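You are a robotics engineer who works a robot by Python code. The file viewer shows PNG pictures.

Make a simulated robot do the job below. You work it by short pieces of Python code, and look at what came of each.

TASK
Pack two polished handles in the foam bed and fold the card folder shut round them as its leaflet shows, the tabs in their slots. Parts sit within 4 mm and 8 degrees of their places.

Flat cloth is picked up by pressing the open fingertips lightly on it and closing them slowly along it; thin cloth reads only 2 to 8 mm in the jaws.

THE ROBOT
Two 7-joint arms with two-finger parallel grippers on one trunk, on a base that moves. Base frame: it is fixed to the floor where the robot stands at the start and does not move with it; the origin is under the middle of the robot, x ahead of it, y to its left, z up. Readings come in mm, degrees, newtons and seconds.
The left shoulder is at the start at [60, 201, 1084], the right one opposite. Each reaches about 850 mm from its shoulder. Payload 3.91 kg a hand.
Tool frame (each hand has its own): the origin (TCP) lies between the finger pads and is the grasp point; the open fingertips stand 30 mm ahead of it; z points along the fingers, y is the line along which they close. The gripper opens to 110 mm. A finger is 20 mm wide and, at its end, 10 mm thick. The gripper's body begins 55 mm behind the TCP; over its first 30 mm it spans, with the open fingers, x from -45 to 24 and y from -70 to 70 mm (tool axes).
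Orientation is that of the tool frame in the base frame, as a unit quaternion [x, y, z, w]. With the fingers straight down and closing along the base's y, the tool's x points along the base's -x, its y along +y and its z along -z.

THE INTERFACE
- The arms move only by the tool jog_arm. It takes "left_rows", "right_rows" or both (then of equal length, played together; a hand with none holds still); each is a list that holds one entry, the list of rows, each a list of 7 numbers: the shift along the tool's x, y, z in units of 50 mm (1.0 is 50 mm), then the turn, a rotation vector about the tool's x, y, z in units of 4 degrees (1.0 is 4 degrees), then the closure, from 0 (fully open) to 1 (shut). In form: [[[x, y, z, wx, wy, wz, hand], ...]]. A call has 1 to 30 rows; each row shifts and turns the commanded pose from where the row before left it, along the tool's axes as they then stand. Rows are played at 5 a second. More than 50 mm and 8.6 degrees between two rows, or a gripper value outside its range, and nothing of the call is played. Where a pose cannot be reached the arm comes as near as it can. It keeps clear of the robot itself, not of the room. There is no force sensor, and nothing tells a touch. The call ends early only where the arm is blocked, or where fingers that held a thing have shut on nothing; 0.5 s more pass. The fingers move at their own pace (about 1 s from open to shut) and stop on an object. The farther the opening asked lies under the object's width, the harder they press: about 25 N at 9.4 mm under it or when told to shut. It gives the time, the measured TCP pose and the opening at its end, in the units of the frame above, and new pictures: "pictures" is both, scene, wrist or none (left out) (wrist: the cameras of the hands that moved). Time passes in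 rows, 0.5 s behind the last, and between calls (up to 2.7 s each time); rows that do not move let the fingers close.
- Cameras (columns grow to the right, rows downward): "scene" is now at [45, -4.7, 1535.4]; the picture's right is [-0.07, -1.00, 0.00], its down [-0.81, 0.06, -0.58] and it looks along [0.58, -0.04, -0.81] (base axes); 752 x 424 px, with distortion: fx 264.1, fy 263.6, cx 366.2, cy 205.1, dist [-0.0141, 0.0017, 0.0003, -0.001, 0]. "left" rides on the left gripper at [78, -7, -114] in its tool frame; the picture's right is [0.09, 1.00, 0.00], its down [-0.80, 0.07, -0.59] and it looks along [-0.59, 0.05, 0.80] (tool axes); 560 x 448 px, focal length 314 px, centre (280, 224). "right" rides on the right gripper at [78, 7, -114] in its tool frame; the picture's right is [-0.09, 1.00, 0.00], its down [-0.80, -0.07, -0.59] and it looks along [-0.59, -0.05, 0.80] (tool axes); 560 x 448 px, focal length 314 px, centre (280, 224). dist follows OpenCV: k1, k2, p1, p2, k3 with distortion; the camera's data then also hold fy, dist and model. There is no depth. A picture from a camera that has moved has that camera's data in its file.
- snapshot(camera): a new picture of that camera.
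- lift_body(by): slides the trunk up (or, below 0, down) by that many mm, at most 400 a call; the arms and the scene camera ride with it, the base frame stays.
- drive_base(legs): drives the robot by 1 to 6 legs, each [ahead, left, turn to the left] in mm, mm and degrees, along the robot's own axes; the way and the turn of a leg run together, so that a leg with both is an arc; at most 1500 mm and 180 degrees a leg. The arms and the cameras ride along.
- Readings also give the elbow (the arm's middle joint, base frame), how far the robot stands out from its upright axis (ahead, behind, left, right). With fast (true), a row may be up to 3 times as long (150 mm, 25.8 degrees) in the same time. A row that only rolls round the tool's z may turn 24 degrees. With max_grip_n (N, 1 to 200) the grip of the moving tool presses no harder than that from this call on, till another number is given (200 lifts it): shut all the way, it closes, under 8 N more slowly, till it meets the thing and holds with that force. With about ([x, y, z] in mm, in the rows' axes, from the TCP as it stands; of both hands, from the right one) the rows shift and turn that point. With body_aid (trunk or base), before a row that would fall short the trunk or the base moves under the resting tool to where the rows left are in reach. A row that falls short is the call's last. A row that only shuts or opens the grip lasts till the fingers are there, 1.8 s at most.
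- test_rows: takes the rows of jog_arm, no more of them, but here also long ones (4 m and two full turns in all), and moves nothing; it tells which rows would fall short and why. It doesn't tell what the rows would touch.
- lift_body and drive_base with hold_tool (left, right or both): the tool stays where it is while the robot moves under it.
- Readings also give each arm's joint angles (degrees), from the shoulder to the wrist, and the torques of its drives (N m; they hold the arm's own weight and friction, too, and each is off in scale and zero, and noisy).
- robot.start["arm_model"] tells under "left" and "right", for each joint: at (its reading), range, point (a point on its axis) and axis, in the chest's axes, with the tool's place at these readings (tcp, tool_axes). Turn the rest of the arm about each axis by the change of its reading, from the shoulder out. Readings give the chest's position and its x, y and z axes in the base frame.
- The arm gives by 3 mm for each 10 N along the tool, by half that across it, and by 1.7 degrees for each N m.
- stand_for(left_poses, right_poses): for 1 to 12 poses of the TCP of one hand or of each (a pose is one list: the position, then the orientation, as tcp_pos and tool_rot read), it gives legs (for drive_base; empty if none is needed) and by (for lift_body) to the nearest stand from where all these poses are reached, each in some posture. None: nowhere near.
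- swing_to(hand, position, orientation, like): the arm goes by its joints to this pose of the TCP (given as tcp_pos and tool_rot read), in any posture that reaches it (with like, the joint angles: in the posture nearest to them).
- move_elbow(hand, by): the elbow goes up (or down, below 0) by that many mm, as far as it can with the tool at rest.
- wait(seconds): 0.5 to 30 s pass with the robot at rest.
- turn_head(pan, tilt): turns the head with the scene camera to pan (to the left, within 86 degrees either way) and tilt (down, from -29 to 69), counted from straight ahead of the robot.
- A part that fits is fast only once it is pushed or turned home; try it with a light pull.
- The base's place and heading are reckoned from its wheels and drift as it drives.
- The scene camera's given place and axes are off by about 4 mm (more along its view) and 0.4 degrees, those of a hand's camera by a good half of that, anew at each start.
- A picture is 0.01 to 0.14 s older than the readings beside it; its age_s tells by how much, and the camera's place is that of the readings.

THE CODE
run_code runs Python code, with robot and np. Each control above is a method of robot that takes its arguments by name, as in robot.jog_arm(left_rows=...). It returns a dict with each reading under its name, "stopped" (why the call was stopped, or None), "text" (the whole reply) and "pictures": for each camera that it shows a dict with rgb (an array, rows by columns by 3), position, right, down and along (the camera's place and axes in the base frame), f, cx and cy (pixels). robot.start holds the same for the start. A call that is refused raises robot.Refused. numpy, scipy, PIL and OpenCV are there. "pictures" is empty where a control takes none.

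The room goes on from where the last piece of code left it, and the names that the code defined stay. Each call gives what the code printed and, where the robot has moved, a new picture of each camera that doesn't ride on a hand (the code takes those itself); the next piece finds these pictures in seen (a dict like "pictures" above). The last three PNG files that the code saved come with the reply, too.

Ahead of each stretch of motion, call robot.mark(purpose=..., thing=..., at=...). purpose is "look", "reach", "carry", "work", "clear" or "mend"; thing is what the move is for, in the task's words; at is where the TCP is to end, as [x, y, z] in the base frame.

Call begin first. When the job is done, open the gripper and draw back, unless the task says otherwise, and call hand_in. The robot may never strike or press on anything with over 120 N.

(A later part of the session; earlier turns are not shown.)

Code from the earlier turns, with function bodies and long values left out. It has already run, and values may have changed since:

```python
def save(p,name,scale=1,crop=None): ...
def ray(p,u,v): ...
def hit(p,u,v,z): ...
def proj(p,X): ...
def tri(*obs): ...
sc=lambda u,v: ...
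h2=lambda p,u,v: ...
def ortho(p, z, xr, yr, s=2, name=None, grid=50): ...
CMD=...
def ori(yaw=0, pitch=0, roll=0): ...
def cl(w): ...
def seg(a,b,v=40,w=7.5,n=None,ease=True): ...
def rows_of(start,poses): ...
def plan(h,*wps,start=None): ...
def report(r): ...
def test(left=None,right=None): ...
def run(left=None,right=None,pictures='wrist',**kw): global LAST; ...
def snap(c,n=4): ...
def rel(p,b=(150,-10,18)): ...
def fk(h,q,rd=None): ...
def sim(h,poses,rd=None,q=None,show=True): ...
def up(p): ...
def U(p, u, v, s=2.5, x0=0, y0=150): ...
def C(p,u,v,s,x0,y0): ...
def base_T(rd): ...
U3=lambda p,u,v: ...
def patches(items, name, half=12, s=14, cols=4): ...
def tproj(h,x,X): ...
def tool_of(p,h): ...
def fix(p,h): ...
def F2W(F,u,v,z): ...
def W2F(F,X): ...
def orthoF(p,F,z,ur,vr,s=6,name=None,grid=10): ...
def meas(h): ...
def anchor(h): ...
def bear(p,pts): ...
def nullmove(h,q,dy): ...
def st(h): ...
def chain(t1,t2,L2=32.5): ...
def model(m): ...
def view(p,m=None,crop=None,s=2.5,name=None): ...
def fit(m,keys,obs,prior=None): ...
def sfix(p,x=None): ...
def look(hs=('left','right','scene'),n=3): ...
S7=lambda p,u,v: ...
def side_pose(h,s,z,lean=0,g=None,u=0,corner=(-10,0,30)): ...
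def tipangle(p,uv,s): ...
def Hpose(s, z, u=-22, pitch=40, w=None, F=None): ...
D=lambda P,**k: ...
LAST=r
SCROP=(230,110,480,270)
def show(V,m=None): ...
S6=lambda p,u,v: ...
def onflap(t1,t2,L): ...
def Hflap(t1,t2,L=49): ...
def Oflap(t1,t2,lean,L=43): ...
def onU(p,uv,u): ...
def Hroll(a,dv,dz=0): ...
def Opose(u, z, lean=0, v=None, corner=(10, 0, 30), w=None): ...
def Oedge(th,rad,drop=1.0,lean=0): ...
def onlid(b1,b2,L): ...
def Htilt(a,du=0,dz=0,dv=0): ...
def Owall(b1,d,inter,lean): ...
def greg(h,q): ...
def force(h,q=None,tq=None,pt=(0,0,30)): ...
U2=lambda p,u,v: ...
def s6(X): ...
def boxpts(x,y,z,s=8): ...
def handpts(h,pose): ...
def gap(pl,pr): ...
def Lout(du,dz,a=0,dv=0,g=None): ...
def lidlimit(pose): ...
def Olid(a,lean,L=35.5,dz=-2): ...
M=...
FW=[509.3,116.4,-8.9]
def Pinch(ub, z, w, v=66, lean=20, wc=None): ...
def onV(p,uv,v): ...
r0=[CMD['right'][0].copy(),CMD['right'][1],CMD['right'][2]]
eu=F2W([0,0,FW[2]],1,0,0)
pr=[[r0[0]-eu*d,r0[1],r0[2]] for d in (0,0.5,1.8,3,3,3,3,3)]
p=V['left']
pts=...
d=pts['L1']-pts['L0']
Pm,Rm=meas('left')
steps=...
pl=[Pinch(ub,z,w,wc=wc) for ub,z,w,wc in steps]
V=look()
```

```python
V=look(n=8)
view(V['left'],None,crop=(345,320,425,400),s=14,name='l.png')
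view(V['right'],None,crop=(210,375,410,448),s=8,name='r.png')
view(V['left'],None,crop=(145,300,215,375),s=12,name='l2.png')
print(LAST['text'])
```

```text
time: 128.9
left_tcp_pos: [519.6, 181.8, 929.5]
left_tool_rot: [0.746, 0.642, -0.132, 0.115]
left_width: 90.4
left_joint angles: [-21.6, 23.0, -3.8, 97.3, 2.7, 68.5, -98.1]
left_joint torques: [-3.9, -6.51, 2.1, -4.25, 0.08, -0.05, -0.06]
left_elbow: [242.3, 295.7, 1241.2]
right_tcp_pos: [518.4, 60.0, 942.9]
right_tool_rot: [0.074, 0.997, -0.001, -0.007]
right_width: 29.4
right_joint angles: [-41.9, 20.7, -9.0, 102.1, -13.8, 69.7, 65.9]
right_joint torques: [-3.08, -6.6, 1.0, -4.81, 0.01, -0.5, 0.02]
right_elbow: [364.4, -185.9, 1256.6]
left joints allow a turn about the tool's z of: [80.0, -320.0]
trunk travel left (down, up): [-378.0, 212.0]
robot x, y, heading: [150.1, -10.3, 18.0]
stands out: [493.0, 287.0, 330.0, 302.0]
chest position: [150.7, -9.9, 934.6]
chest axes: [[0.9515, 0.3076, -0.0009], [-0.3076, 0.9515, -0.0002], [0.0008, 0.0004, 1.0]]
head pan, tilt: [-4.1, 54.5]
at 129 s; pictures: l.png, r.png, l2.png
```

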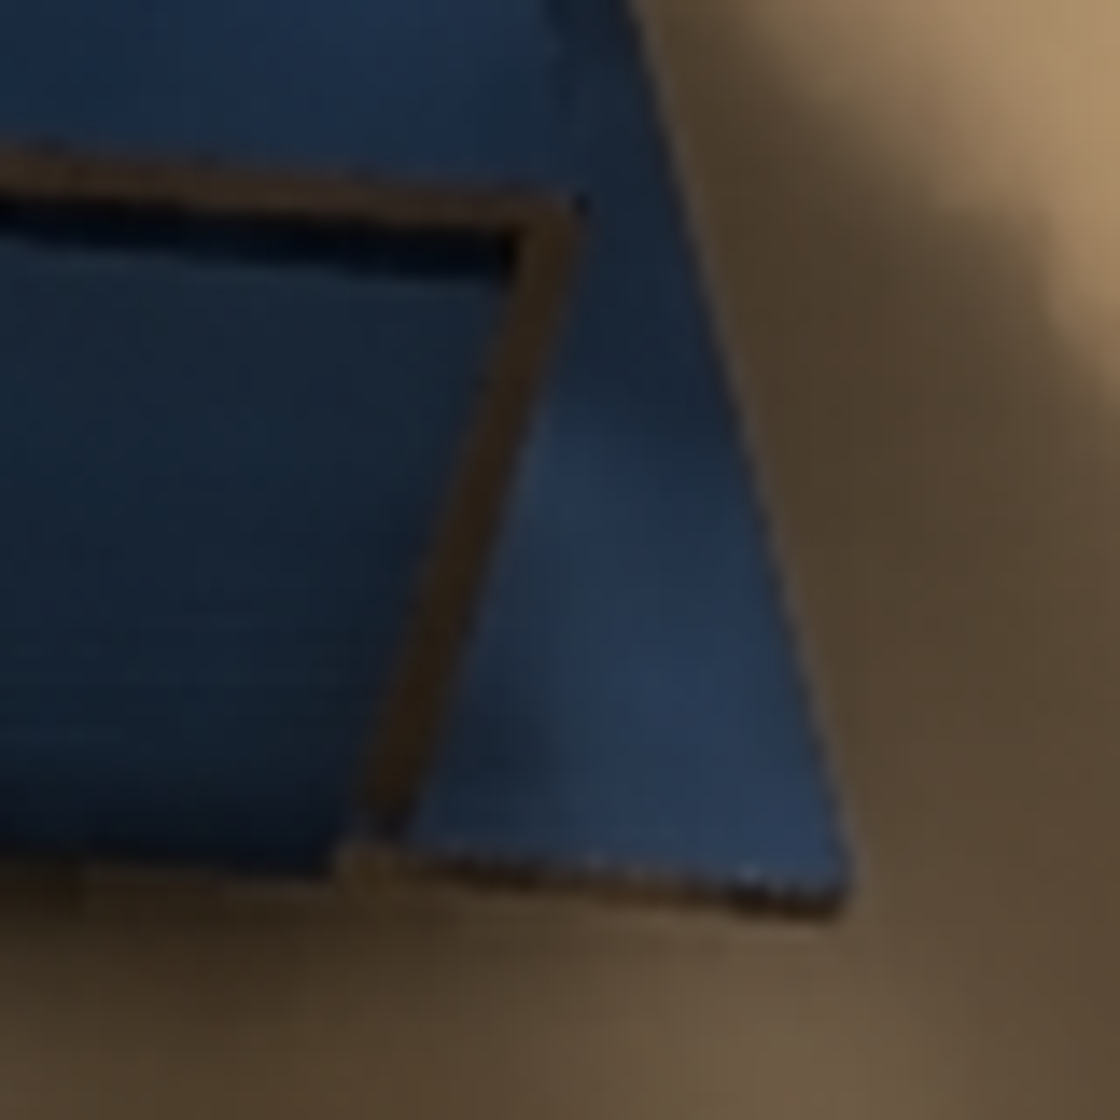

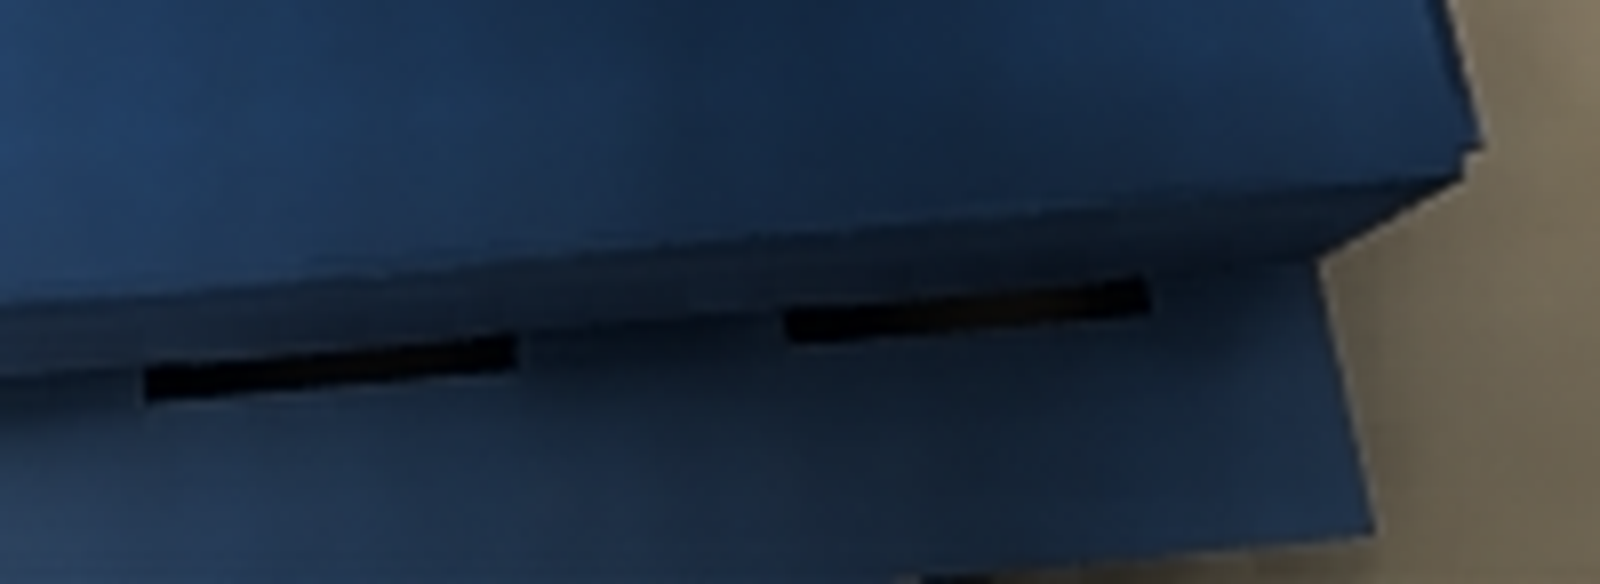

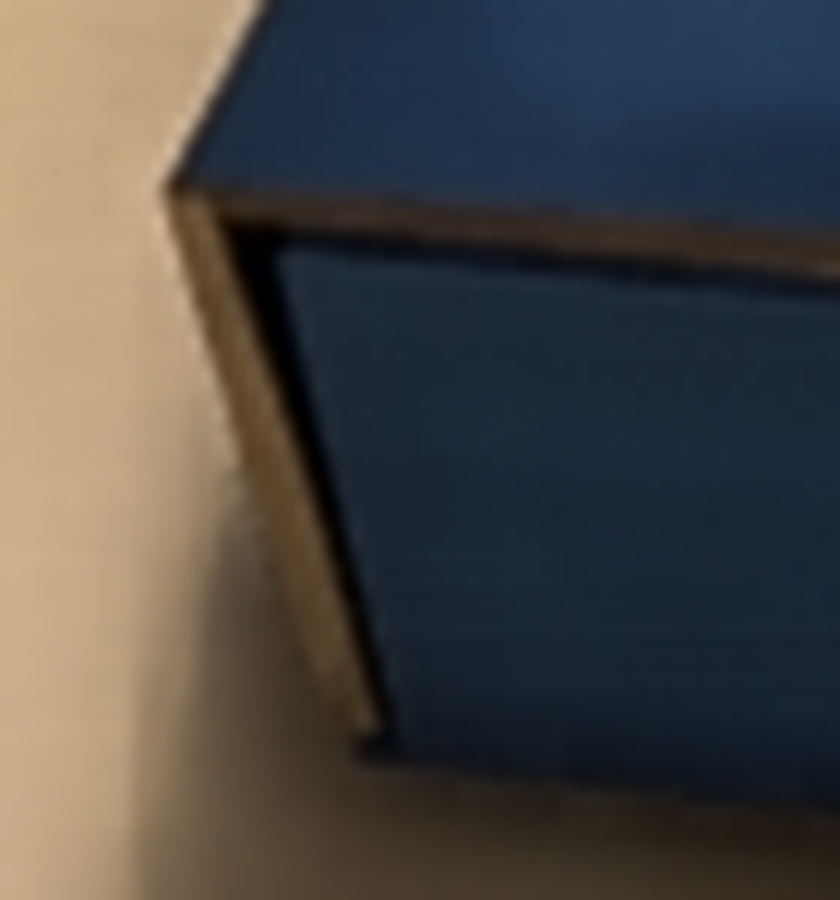

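```python
VO=-48
pr=plan('right',D(Opose(5,917.5,0,v=-54),n=1),D(Opose(-36,917.5,-8),n=4,ease=False),D(Opose(-42,914,-9),n=1),D(Opose(-42,906,-9),n=4,ease=False))
pr+=[pr[-1]]
l0=list(CMD['left'])
pl=[l0]*6+plan('left',D(Pinch(43.5,895.5,89.3,wc=82),n=4));pl+=[pl[-1]]
print(gap(pl,pr));r=test(left=pl,right=pr)
if 'every row' in r['text']:
    robot.mark(purpose='work',thing='tabs of the card folder',at=[float(x) for x in pr[-1][0]])
    run(left=pl,right=pr)
    V=look(n=6);print(force('left')[0],force('right')[0])
    view(V['left'],None,crop=(110,230,450,400),s=4.5,name='l.png');view(V['left'],None,crop=(345,320,425,400),s=14,name='l2.png');view(V['right'],None,name='r.png')
```

```text
[25, 24, 22, 21, 21, 20, 19, 19, 19, 19, 19]
every row is in reach
t 131.3 stopped None
left [519.5 181.8 929.3] err [ 1.  -0.8  2.2] rot [-0.2 -0.4  0.5] w 90.4 q [-21.5, 22.9, -3.8, 97.6, 2.6, 68.1, -98.3]
right [464.5  76.7 943. ] err [-1.   2.   5.8] rot [ 0.  -0.2 -0.2] w 28.6 q [-53.7, 18.1, -6.8, 109.7, -22.4, 66.3, 84.0]
[-0.2  0.6  7.2] [ 1.4 -4.5 19.7]
at 131 s; pictures: scene, l.png, l2.png, r.png
```

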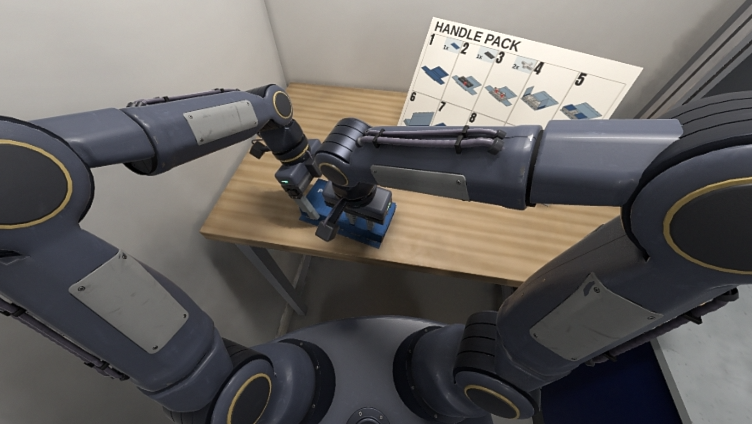

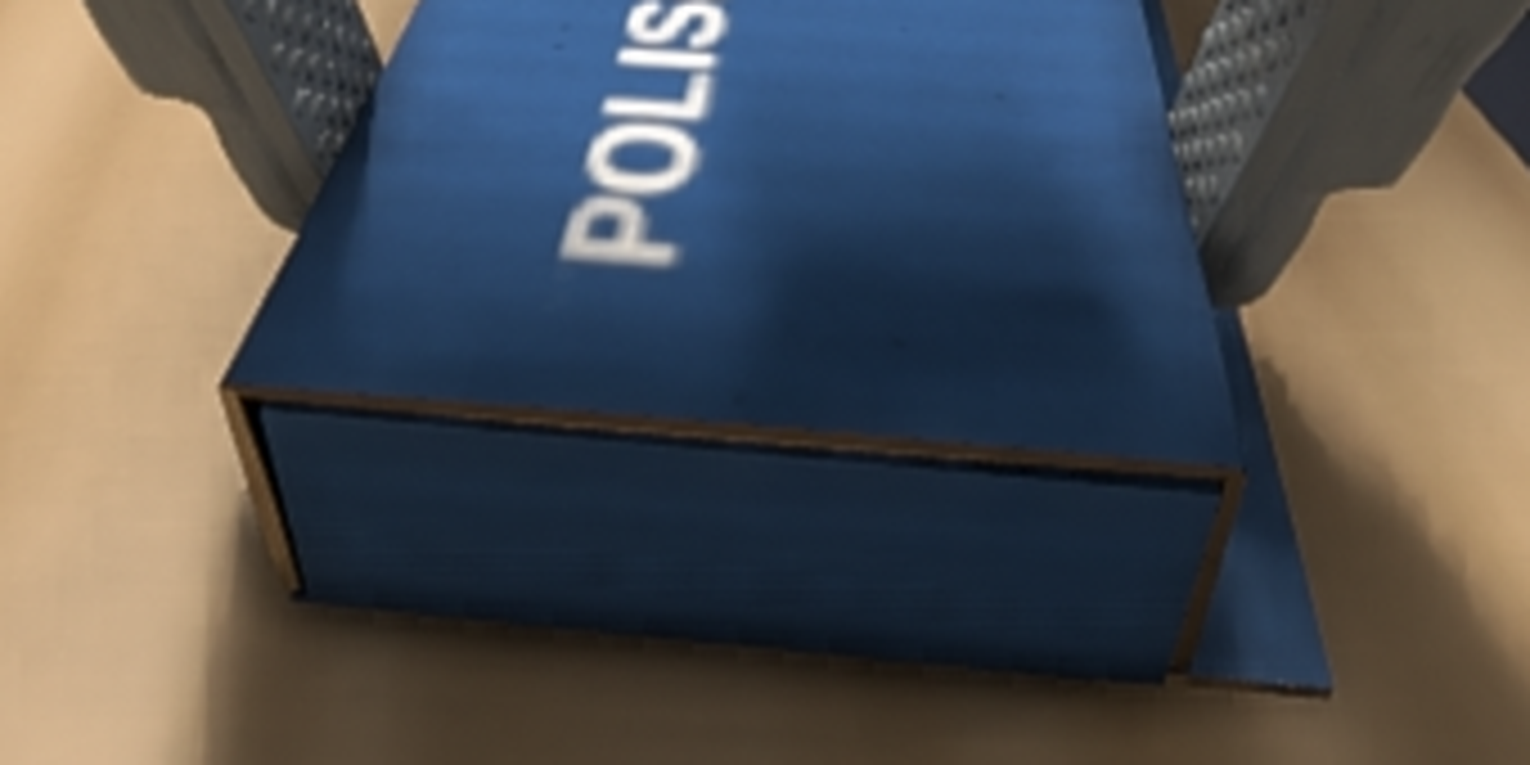

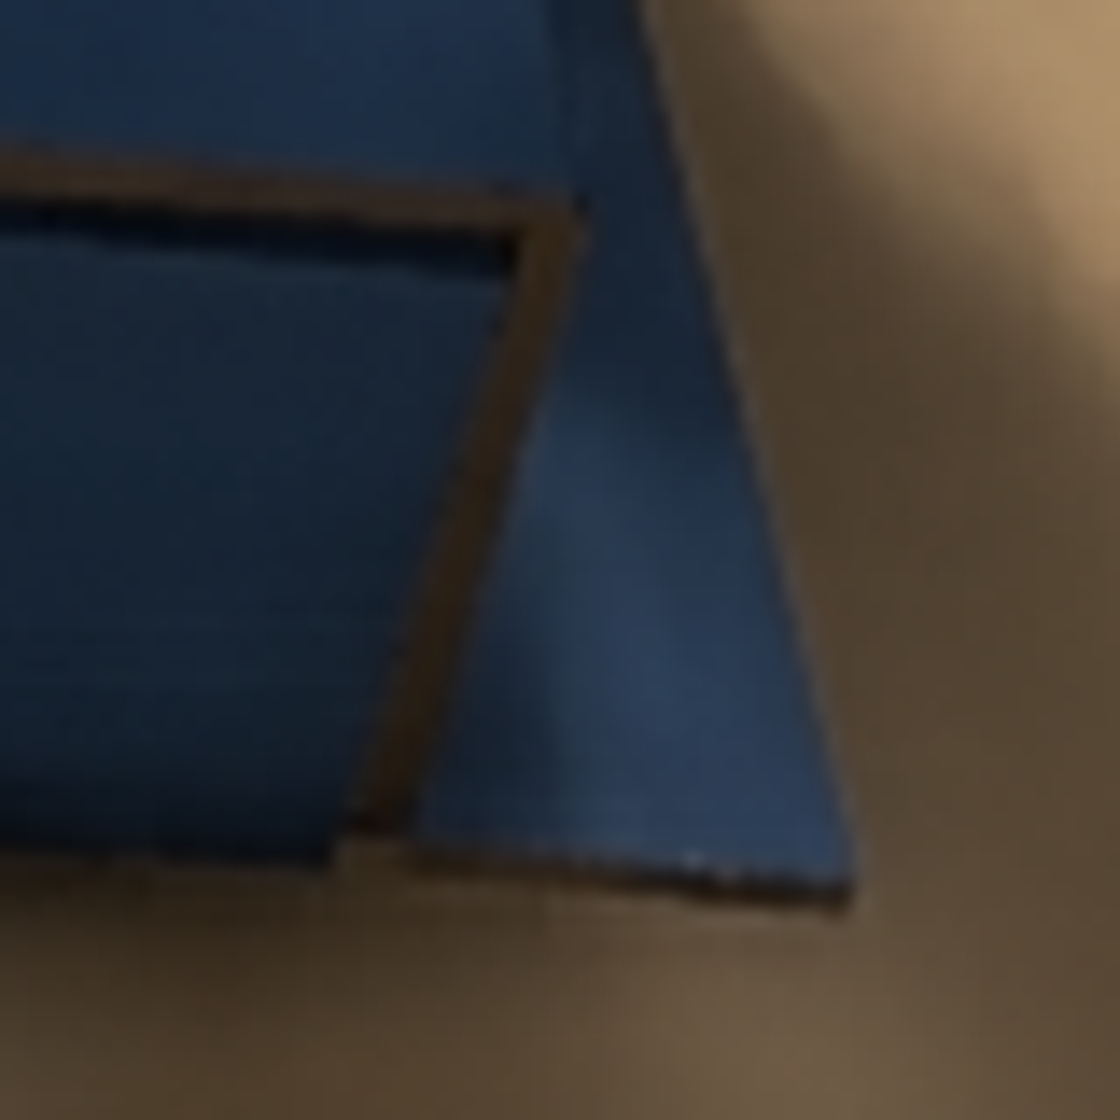

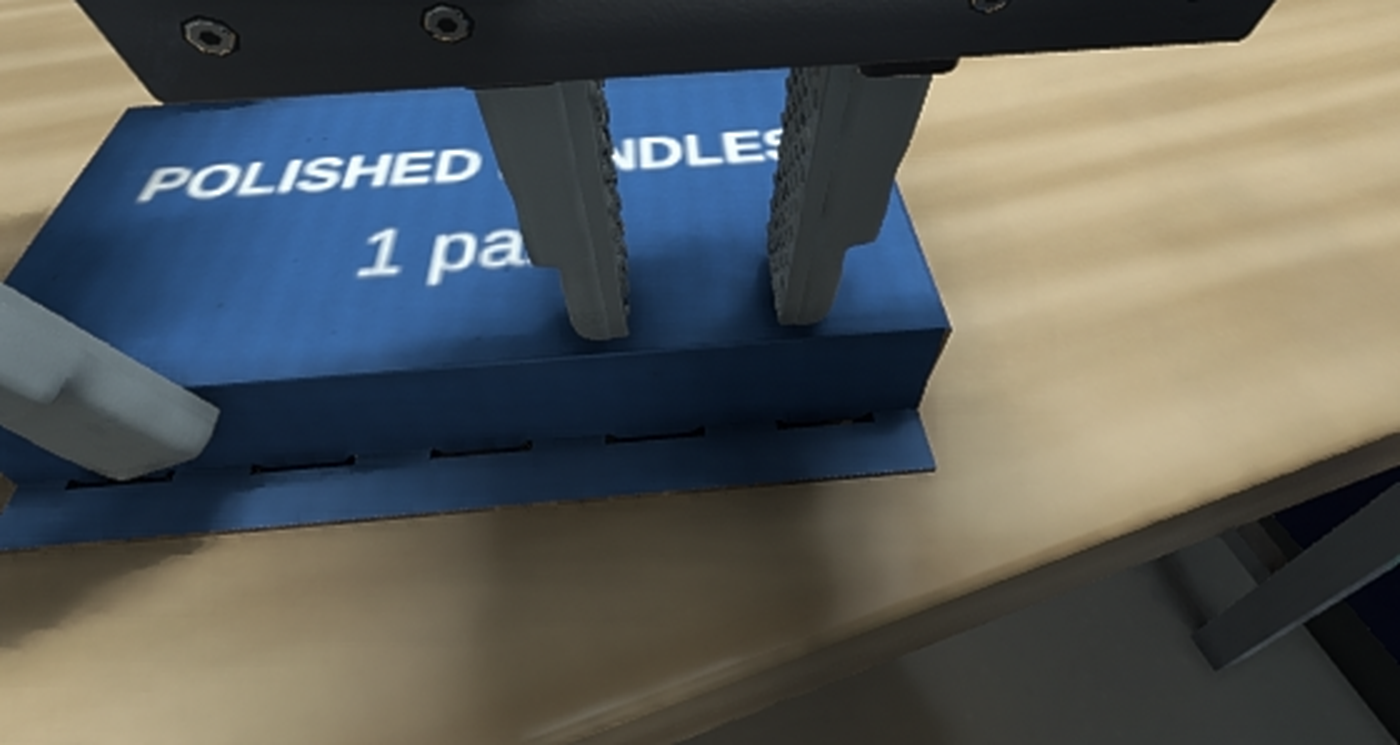

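```python
V_press=V
robot.mark(purpose='clear',thing='front wall of the card folder',at=[float(x) for x in CMD['left'][0]])
pl=[Pinch(44.3,z,89.3,wc=wc) for z,wc in ((897,87),(897.7,92),(898,98),(898.5,105),(899,105))]
run(left=pl)
V=look(n=6);print(force('left')[0],force('right')[0])
view(V['left'],None,crop=(110,230,450,400),s=4.5,name='l.png');view(V['left'],None,crop=(345,320,425,400),s=14,name='l2.png');view(V['right'],None,crop=(0,250,400,390),s=4,name='r.png');
```

```text
t 132.9 stopped None
left [520.9 182.6 928.9] err [ 1.6  0.1 -1.7] rot [0.1 0.1 0.2] w 105.3 q [-21.7, 23.4, -3.8, 97.0, 2.4, 68.8, -97.8]
right [464.5  76.7 942.9] err [-1.   2.   5.7] rot [-0.1 -0.2 -0.2] w 28.6 q [-53.7, 18.1, -6.8, 109.7, -22.3, 66.4, 84.1]
[ 0.  -0.1 -0.9] [ 0.8 -4.1 18.4]
at 133 s; pictures: scene, l.png, l2.png, r.png
```

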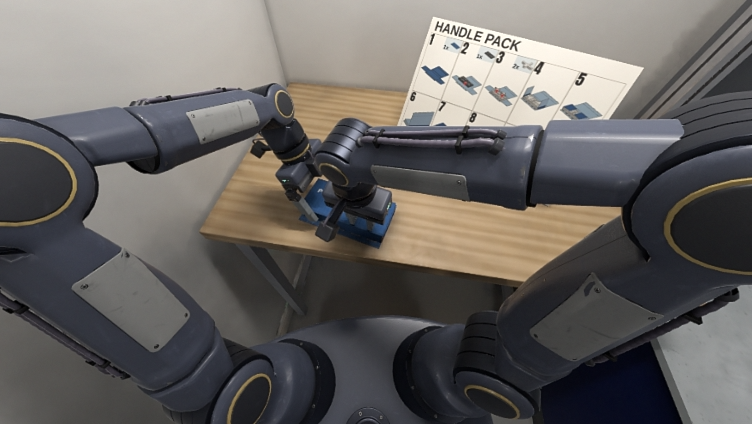

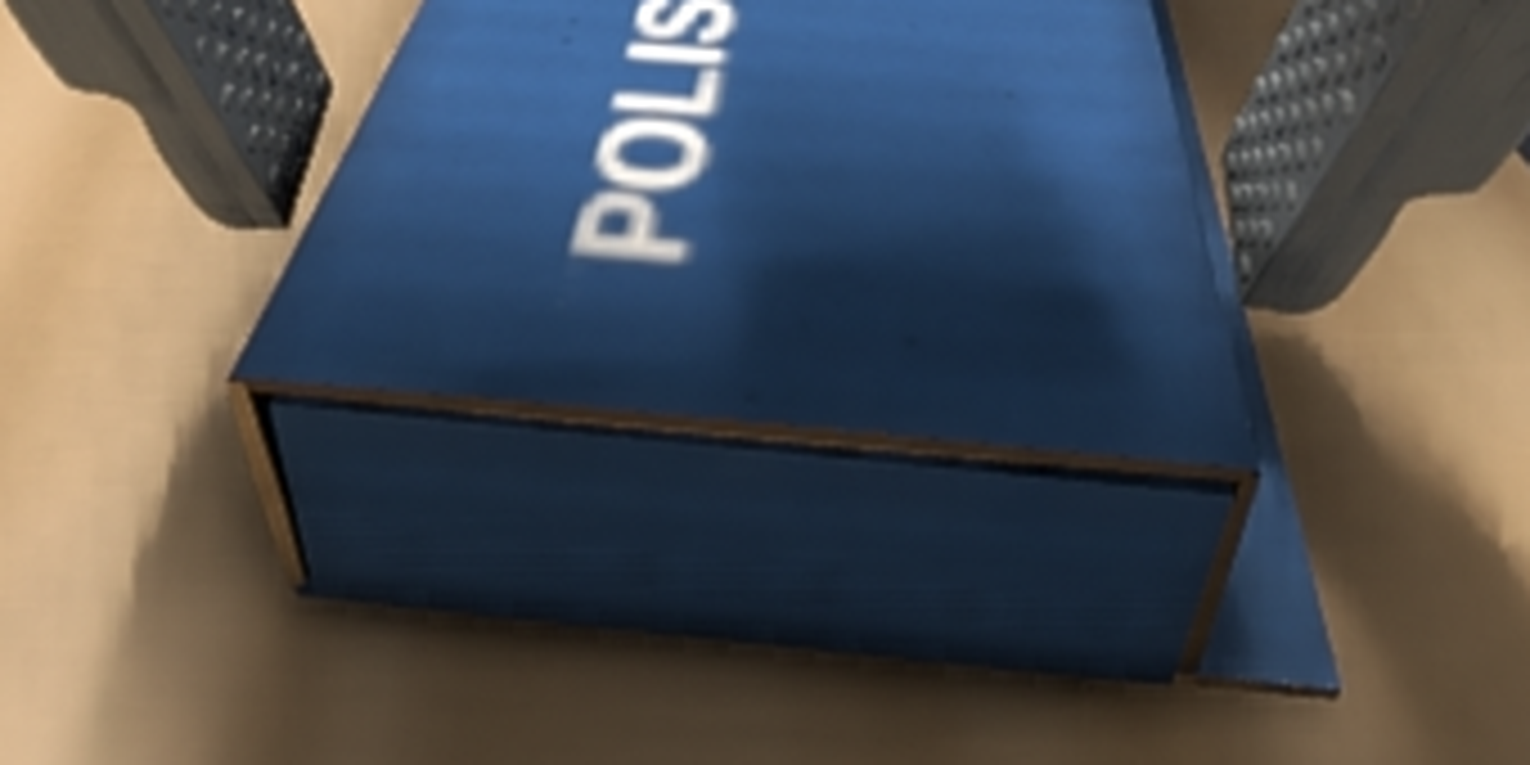

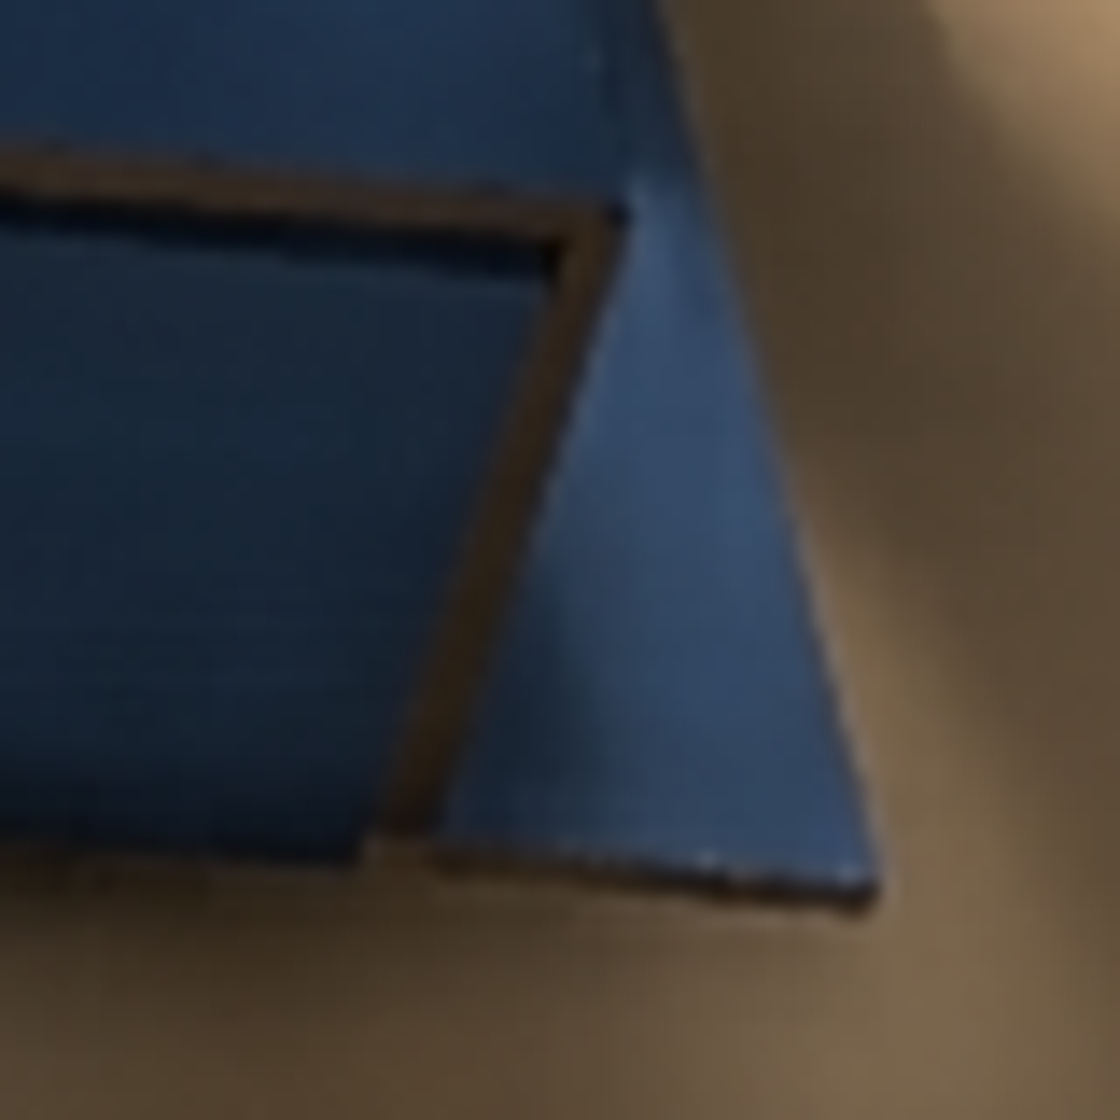

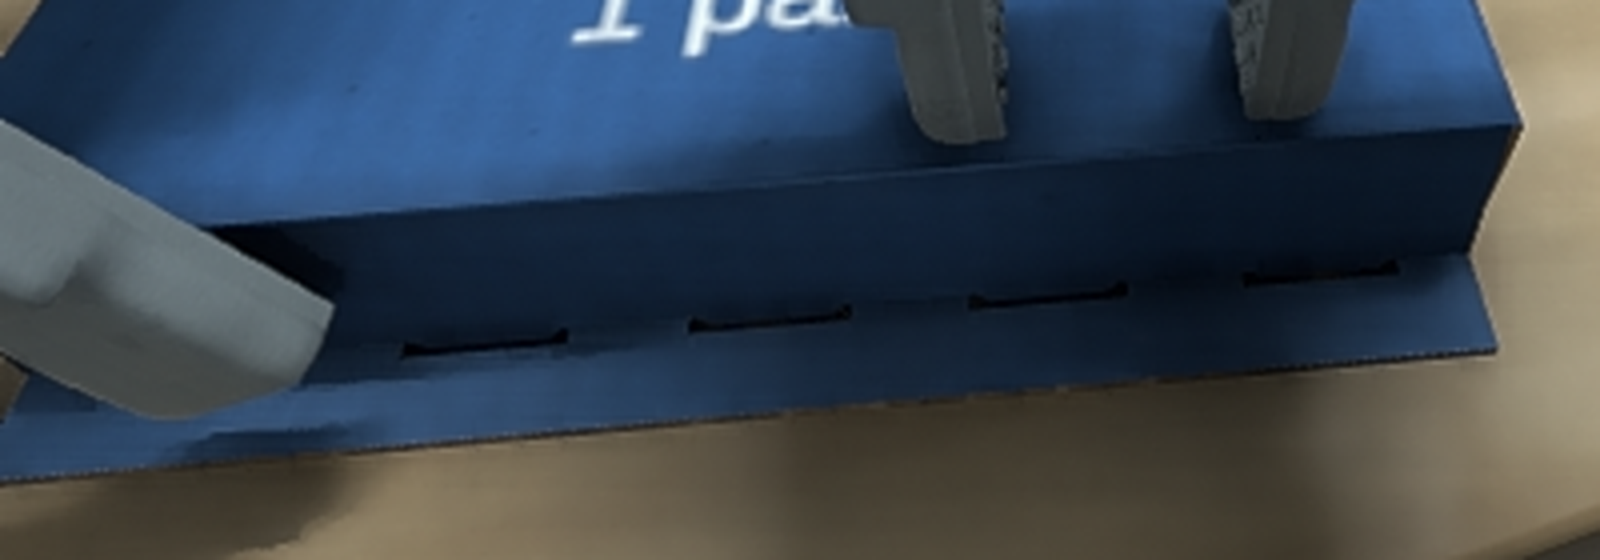

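```python
V_rel=V
pr=plan('right',D(Opose(-42.7,914,-9,v=-47),n=4))
robot.mark(purpose='clear',thing='lid of the card folder',at=[float(x) for x in pr[-1][0]])
run(right=pr)
V=look(n=6);print(force('left')[0],force('right')[0])
view(V['left'],None,crop=(110,230,450,400),s=4.5,name='l.png');view(V['left'],None,crop=(345,320,425,400),s=14,name='l2.png');view(V['right'],None,crop=(0,250,400,390),s=4,name='r.png');
```

```text
t 134.0 stopped None
left [520.3 183.5 929.1] err [ 1.   1.  -1.5] rot [0.  0.2 0.2] w 105.3 q [-21.7, 23.3, -3.8, 97.0, 2.4, 68.8, -97.8]
right [464.6  77.4 944.9] err [-0.4  1.6 -0.3] rot [-0.2 -0.2 -0.1] w 29.2 q [-53.9, 18.3, -6.7, 109.3, -22.2, 66.8, 84.2]
[-0.2  0.2 -0.3] [ 0.3 -0.1 -0. ]
at 134 s; pictures: scene, l.png, l2.png, r.png
```

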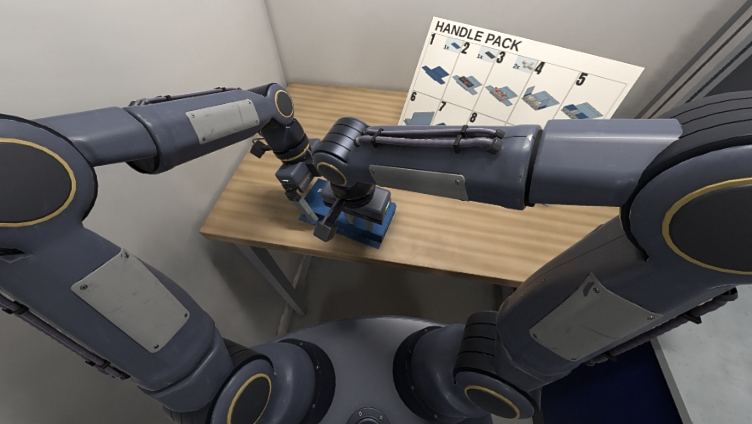

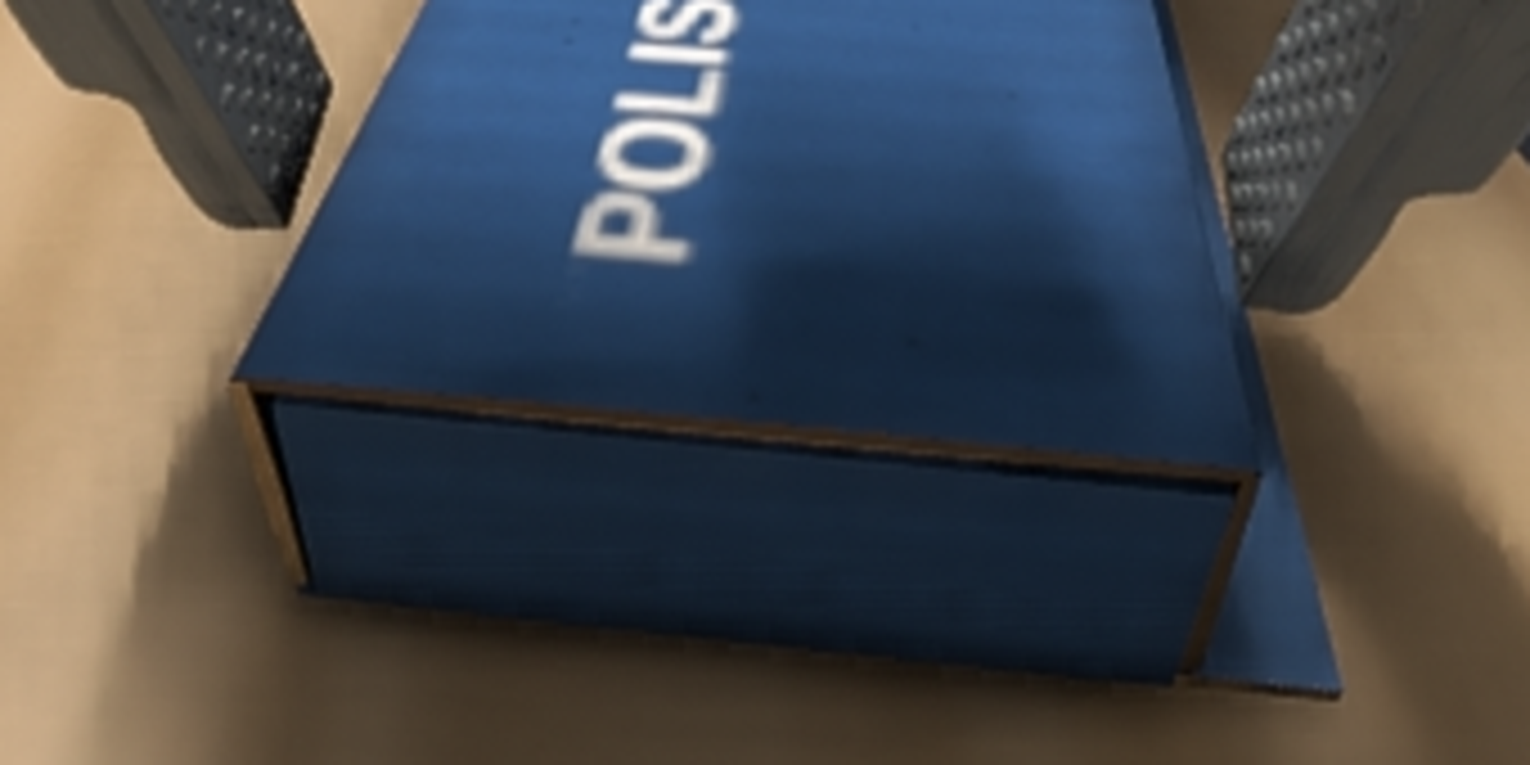

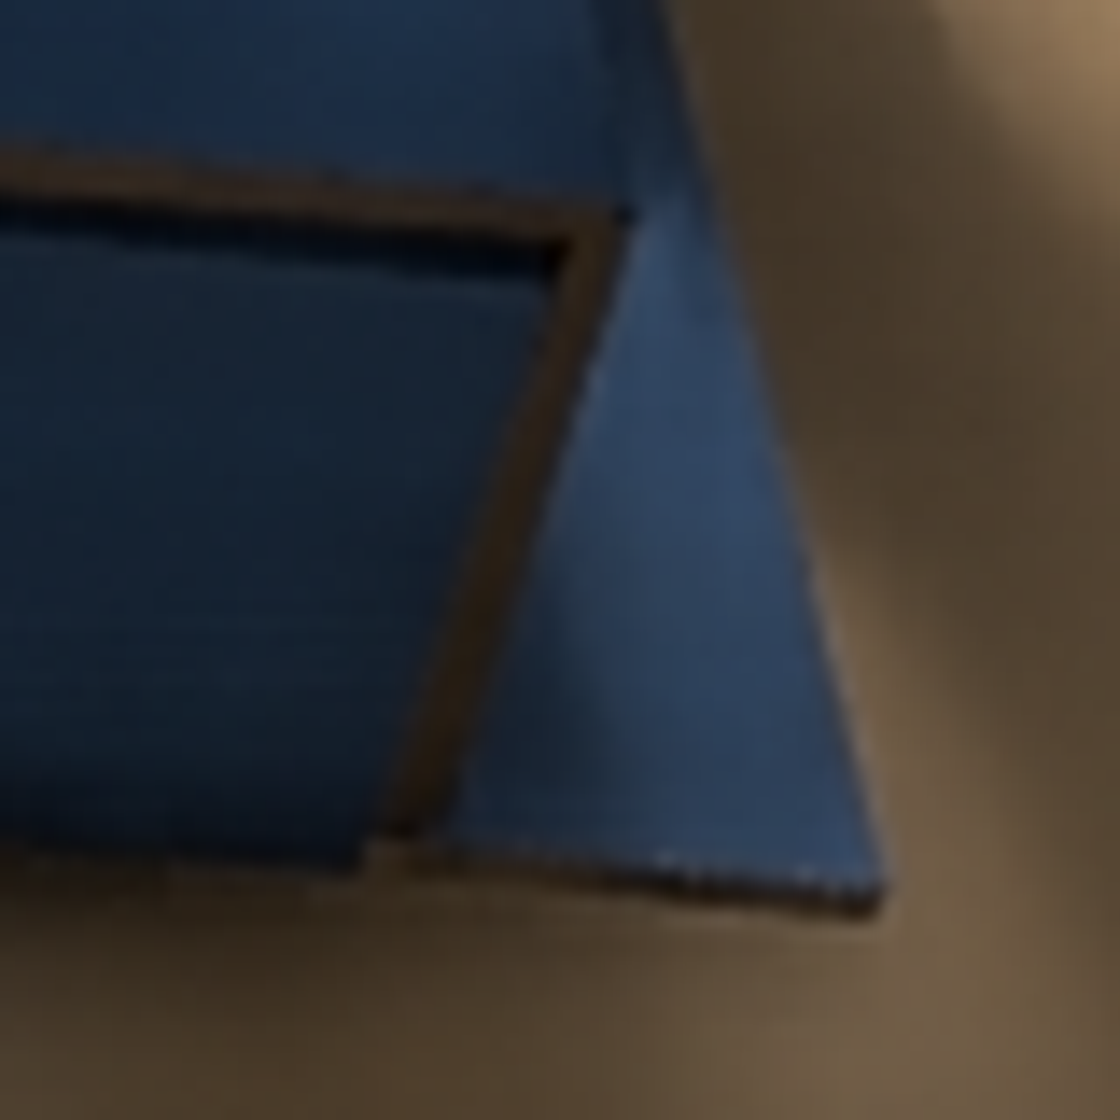

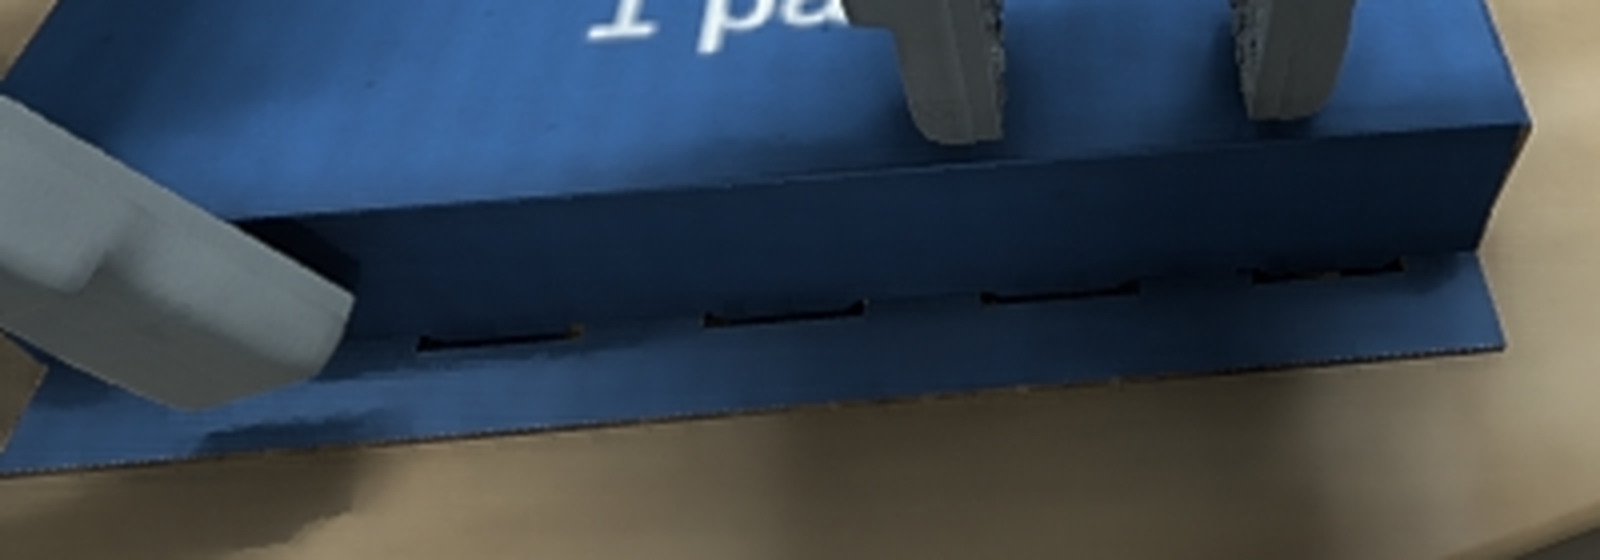

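```python
V_free=V
q=V['right'];view(q,None,crop=(345,255,405,345),s=12,name='r.png')
p=V['left']
o=[(k,U(p,*uv,4.5,110,230)) for k,uv in dict(L1=(240,385),L2=(1249,476),L3=(1191,671),L0=(305,590),Le=(1341,694),Lh2b=(274,401),Lh2f=(1236,495),Lh1f=(1173,683)).items()]
M.update(B1=90,B2=90,B3=90)
M2=fit(M,['x','y','yaw','z','B1','B2','B3'],o[:5],prior=dict(yaw=1,z=1))
view(V['scene'],None,crop=SCROP,s=6,name='s.png');
```

```text
{'x': 509.2, 'y': 118.7, 'yaw': -8.6, 'z': 880.3, 'B1': 87.2, 'B2': 92.7, 'B3': 88.3} res [ 0.3  0.5 -0.3  0.2  0.  -0.4 -0.3 -0.4  0.3  0.1]
at 134 s; pictures: r.png, s.png
```

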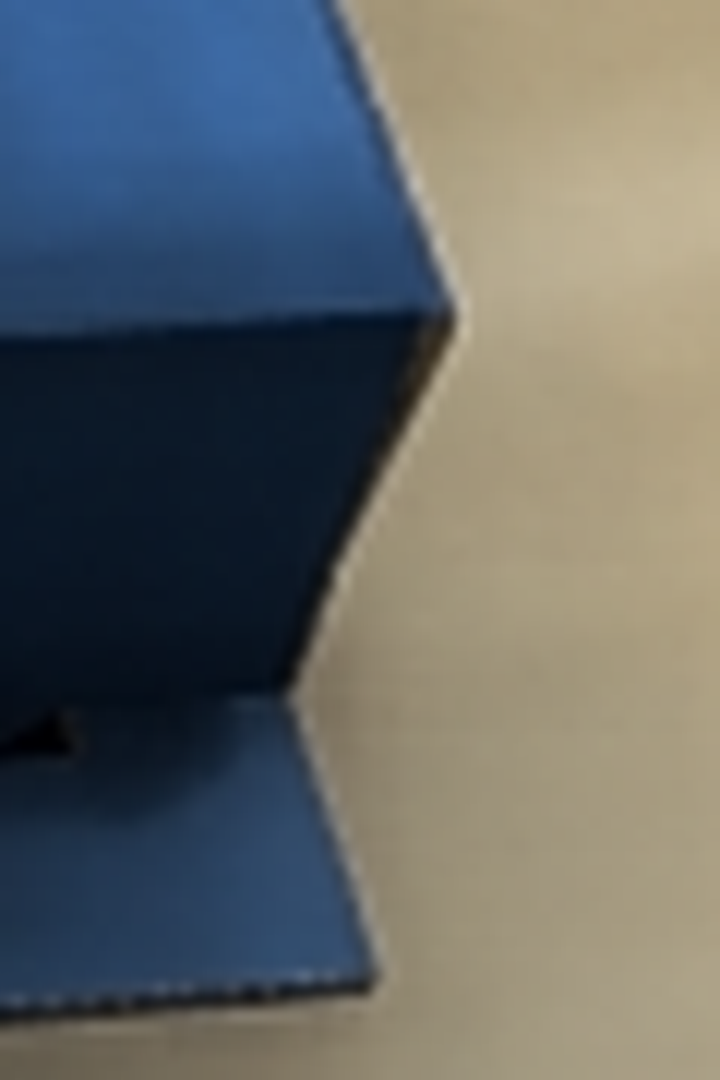

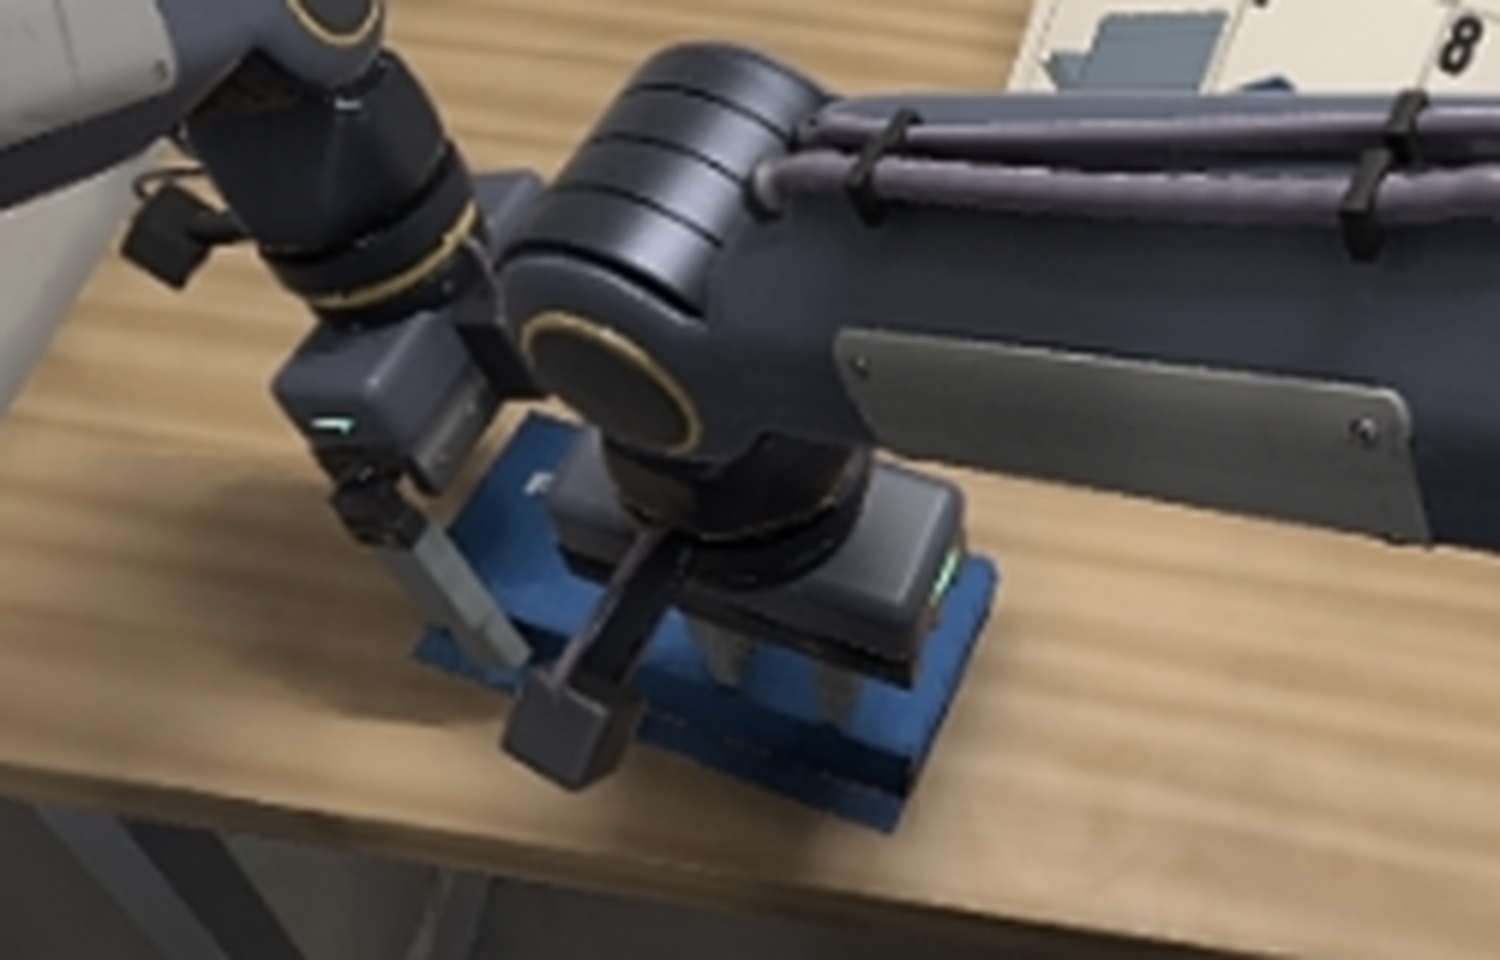

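```python
ev=F2W([0,0,FW[2]],0,1,0);eu=F2W([0,0,FW[2]],1,0,0)
tl=CMD['left'][0]+ev*45+[0,0,95];tr=CMD['right'][0]-ev*95-eu*15+[0,0,90]
pl=plan('left',dict(p=tl,g=0,n=7))
pr=plan('right',dict(p=tr,g=0,n=7))
for i,p_ in enumerate(pr):
    t=(i+1)/7;p_[0]=p_[0]+ev*9*np.sin(np.pi*t**.7)
pr[0][2]=CMD['right'][2]
print(gap(pl,pr));sim('left',pl);r=test(left=pl,right=pr)
if 'every row' in r['text']:
    robot.mark(purpose='clear',thing='card folder',at=[float(x) for x in tr])
    run(left=pl,right=pr)
    V=look(n=6);show(V)
```

```text
[26, 43, 66, 92, 118, 141, 158]
left q end [-20.3  20.   -4.3  81.3   2.   87.8 -99.3] elbow [ 226.5  301.  1246.8] wrist [ 537.1  296.3 1218.2] min wall gap elbow 62
every row is in reach
t 135.9 stopped None
left [ 526.5  227.5 1024.1] err [ 0.2  0.5 -1.5] rot [0.1 0.3 0.2] w 110.0 q [-19.7, 19.9, -3.6, 81.4, 1.7, 87.8, -98.8]
right [ 433.4  -15.7 1034.6] err [-2.   0.1 -0.6] rot [-0.4 -0.3 -0.1] w 109.9 q [-56.1, -2.3, -4.6, 110.1, -21.8, 86.9, 80.9]
at 136 s; pictures: scene, l.png, r.png, s.png
```

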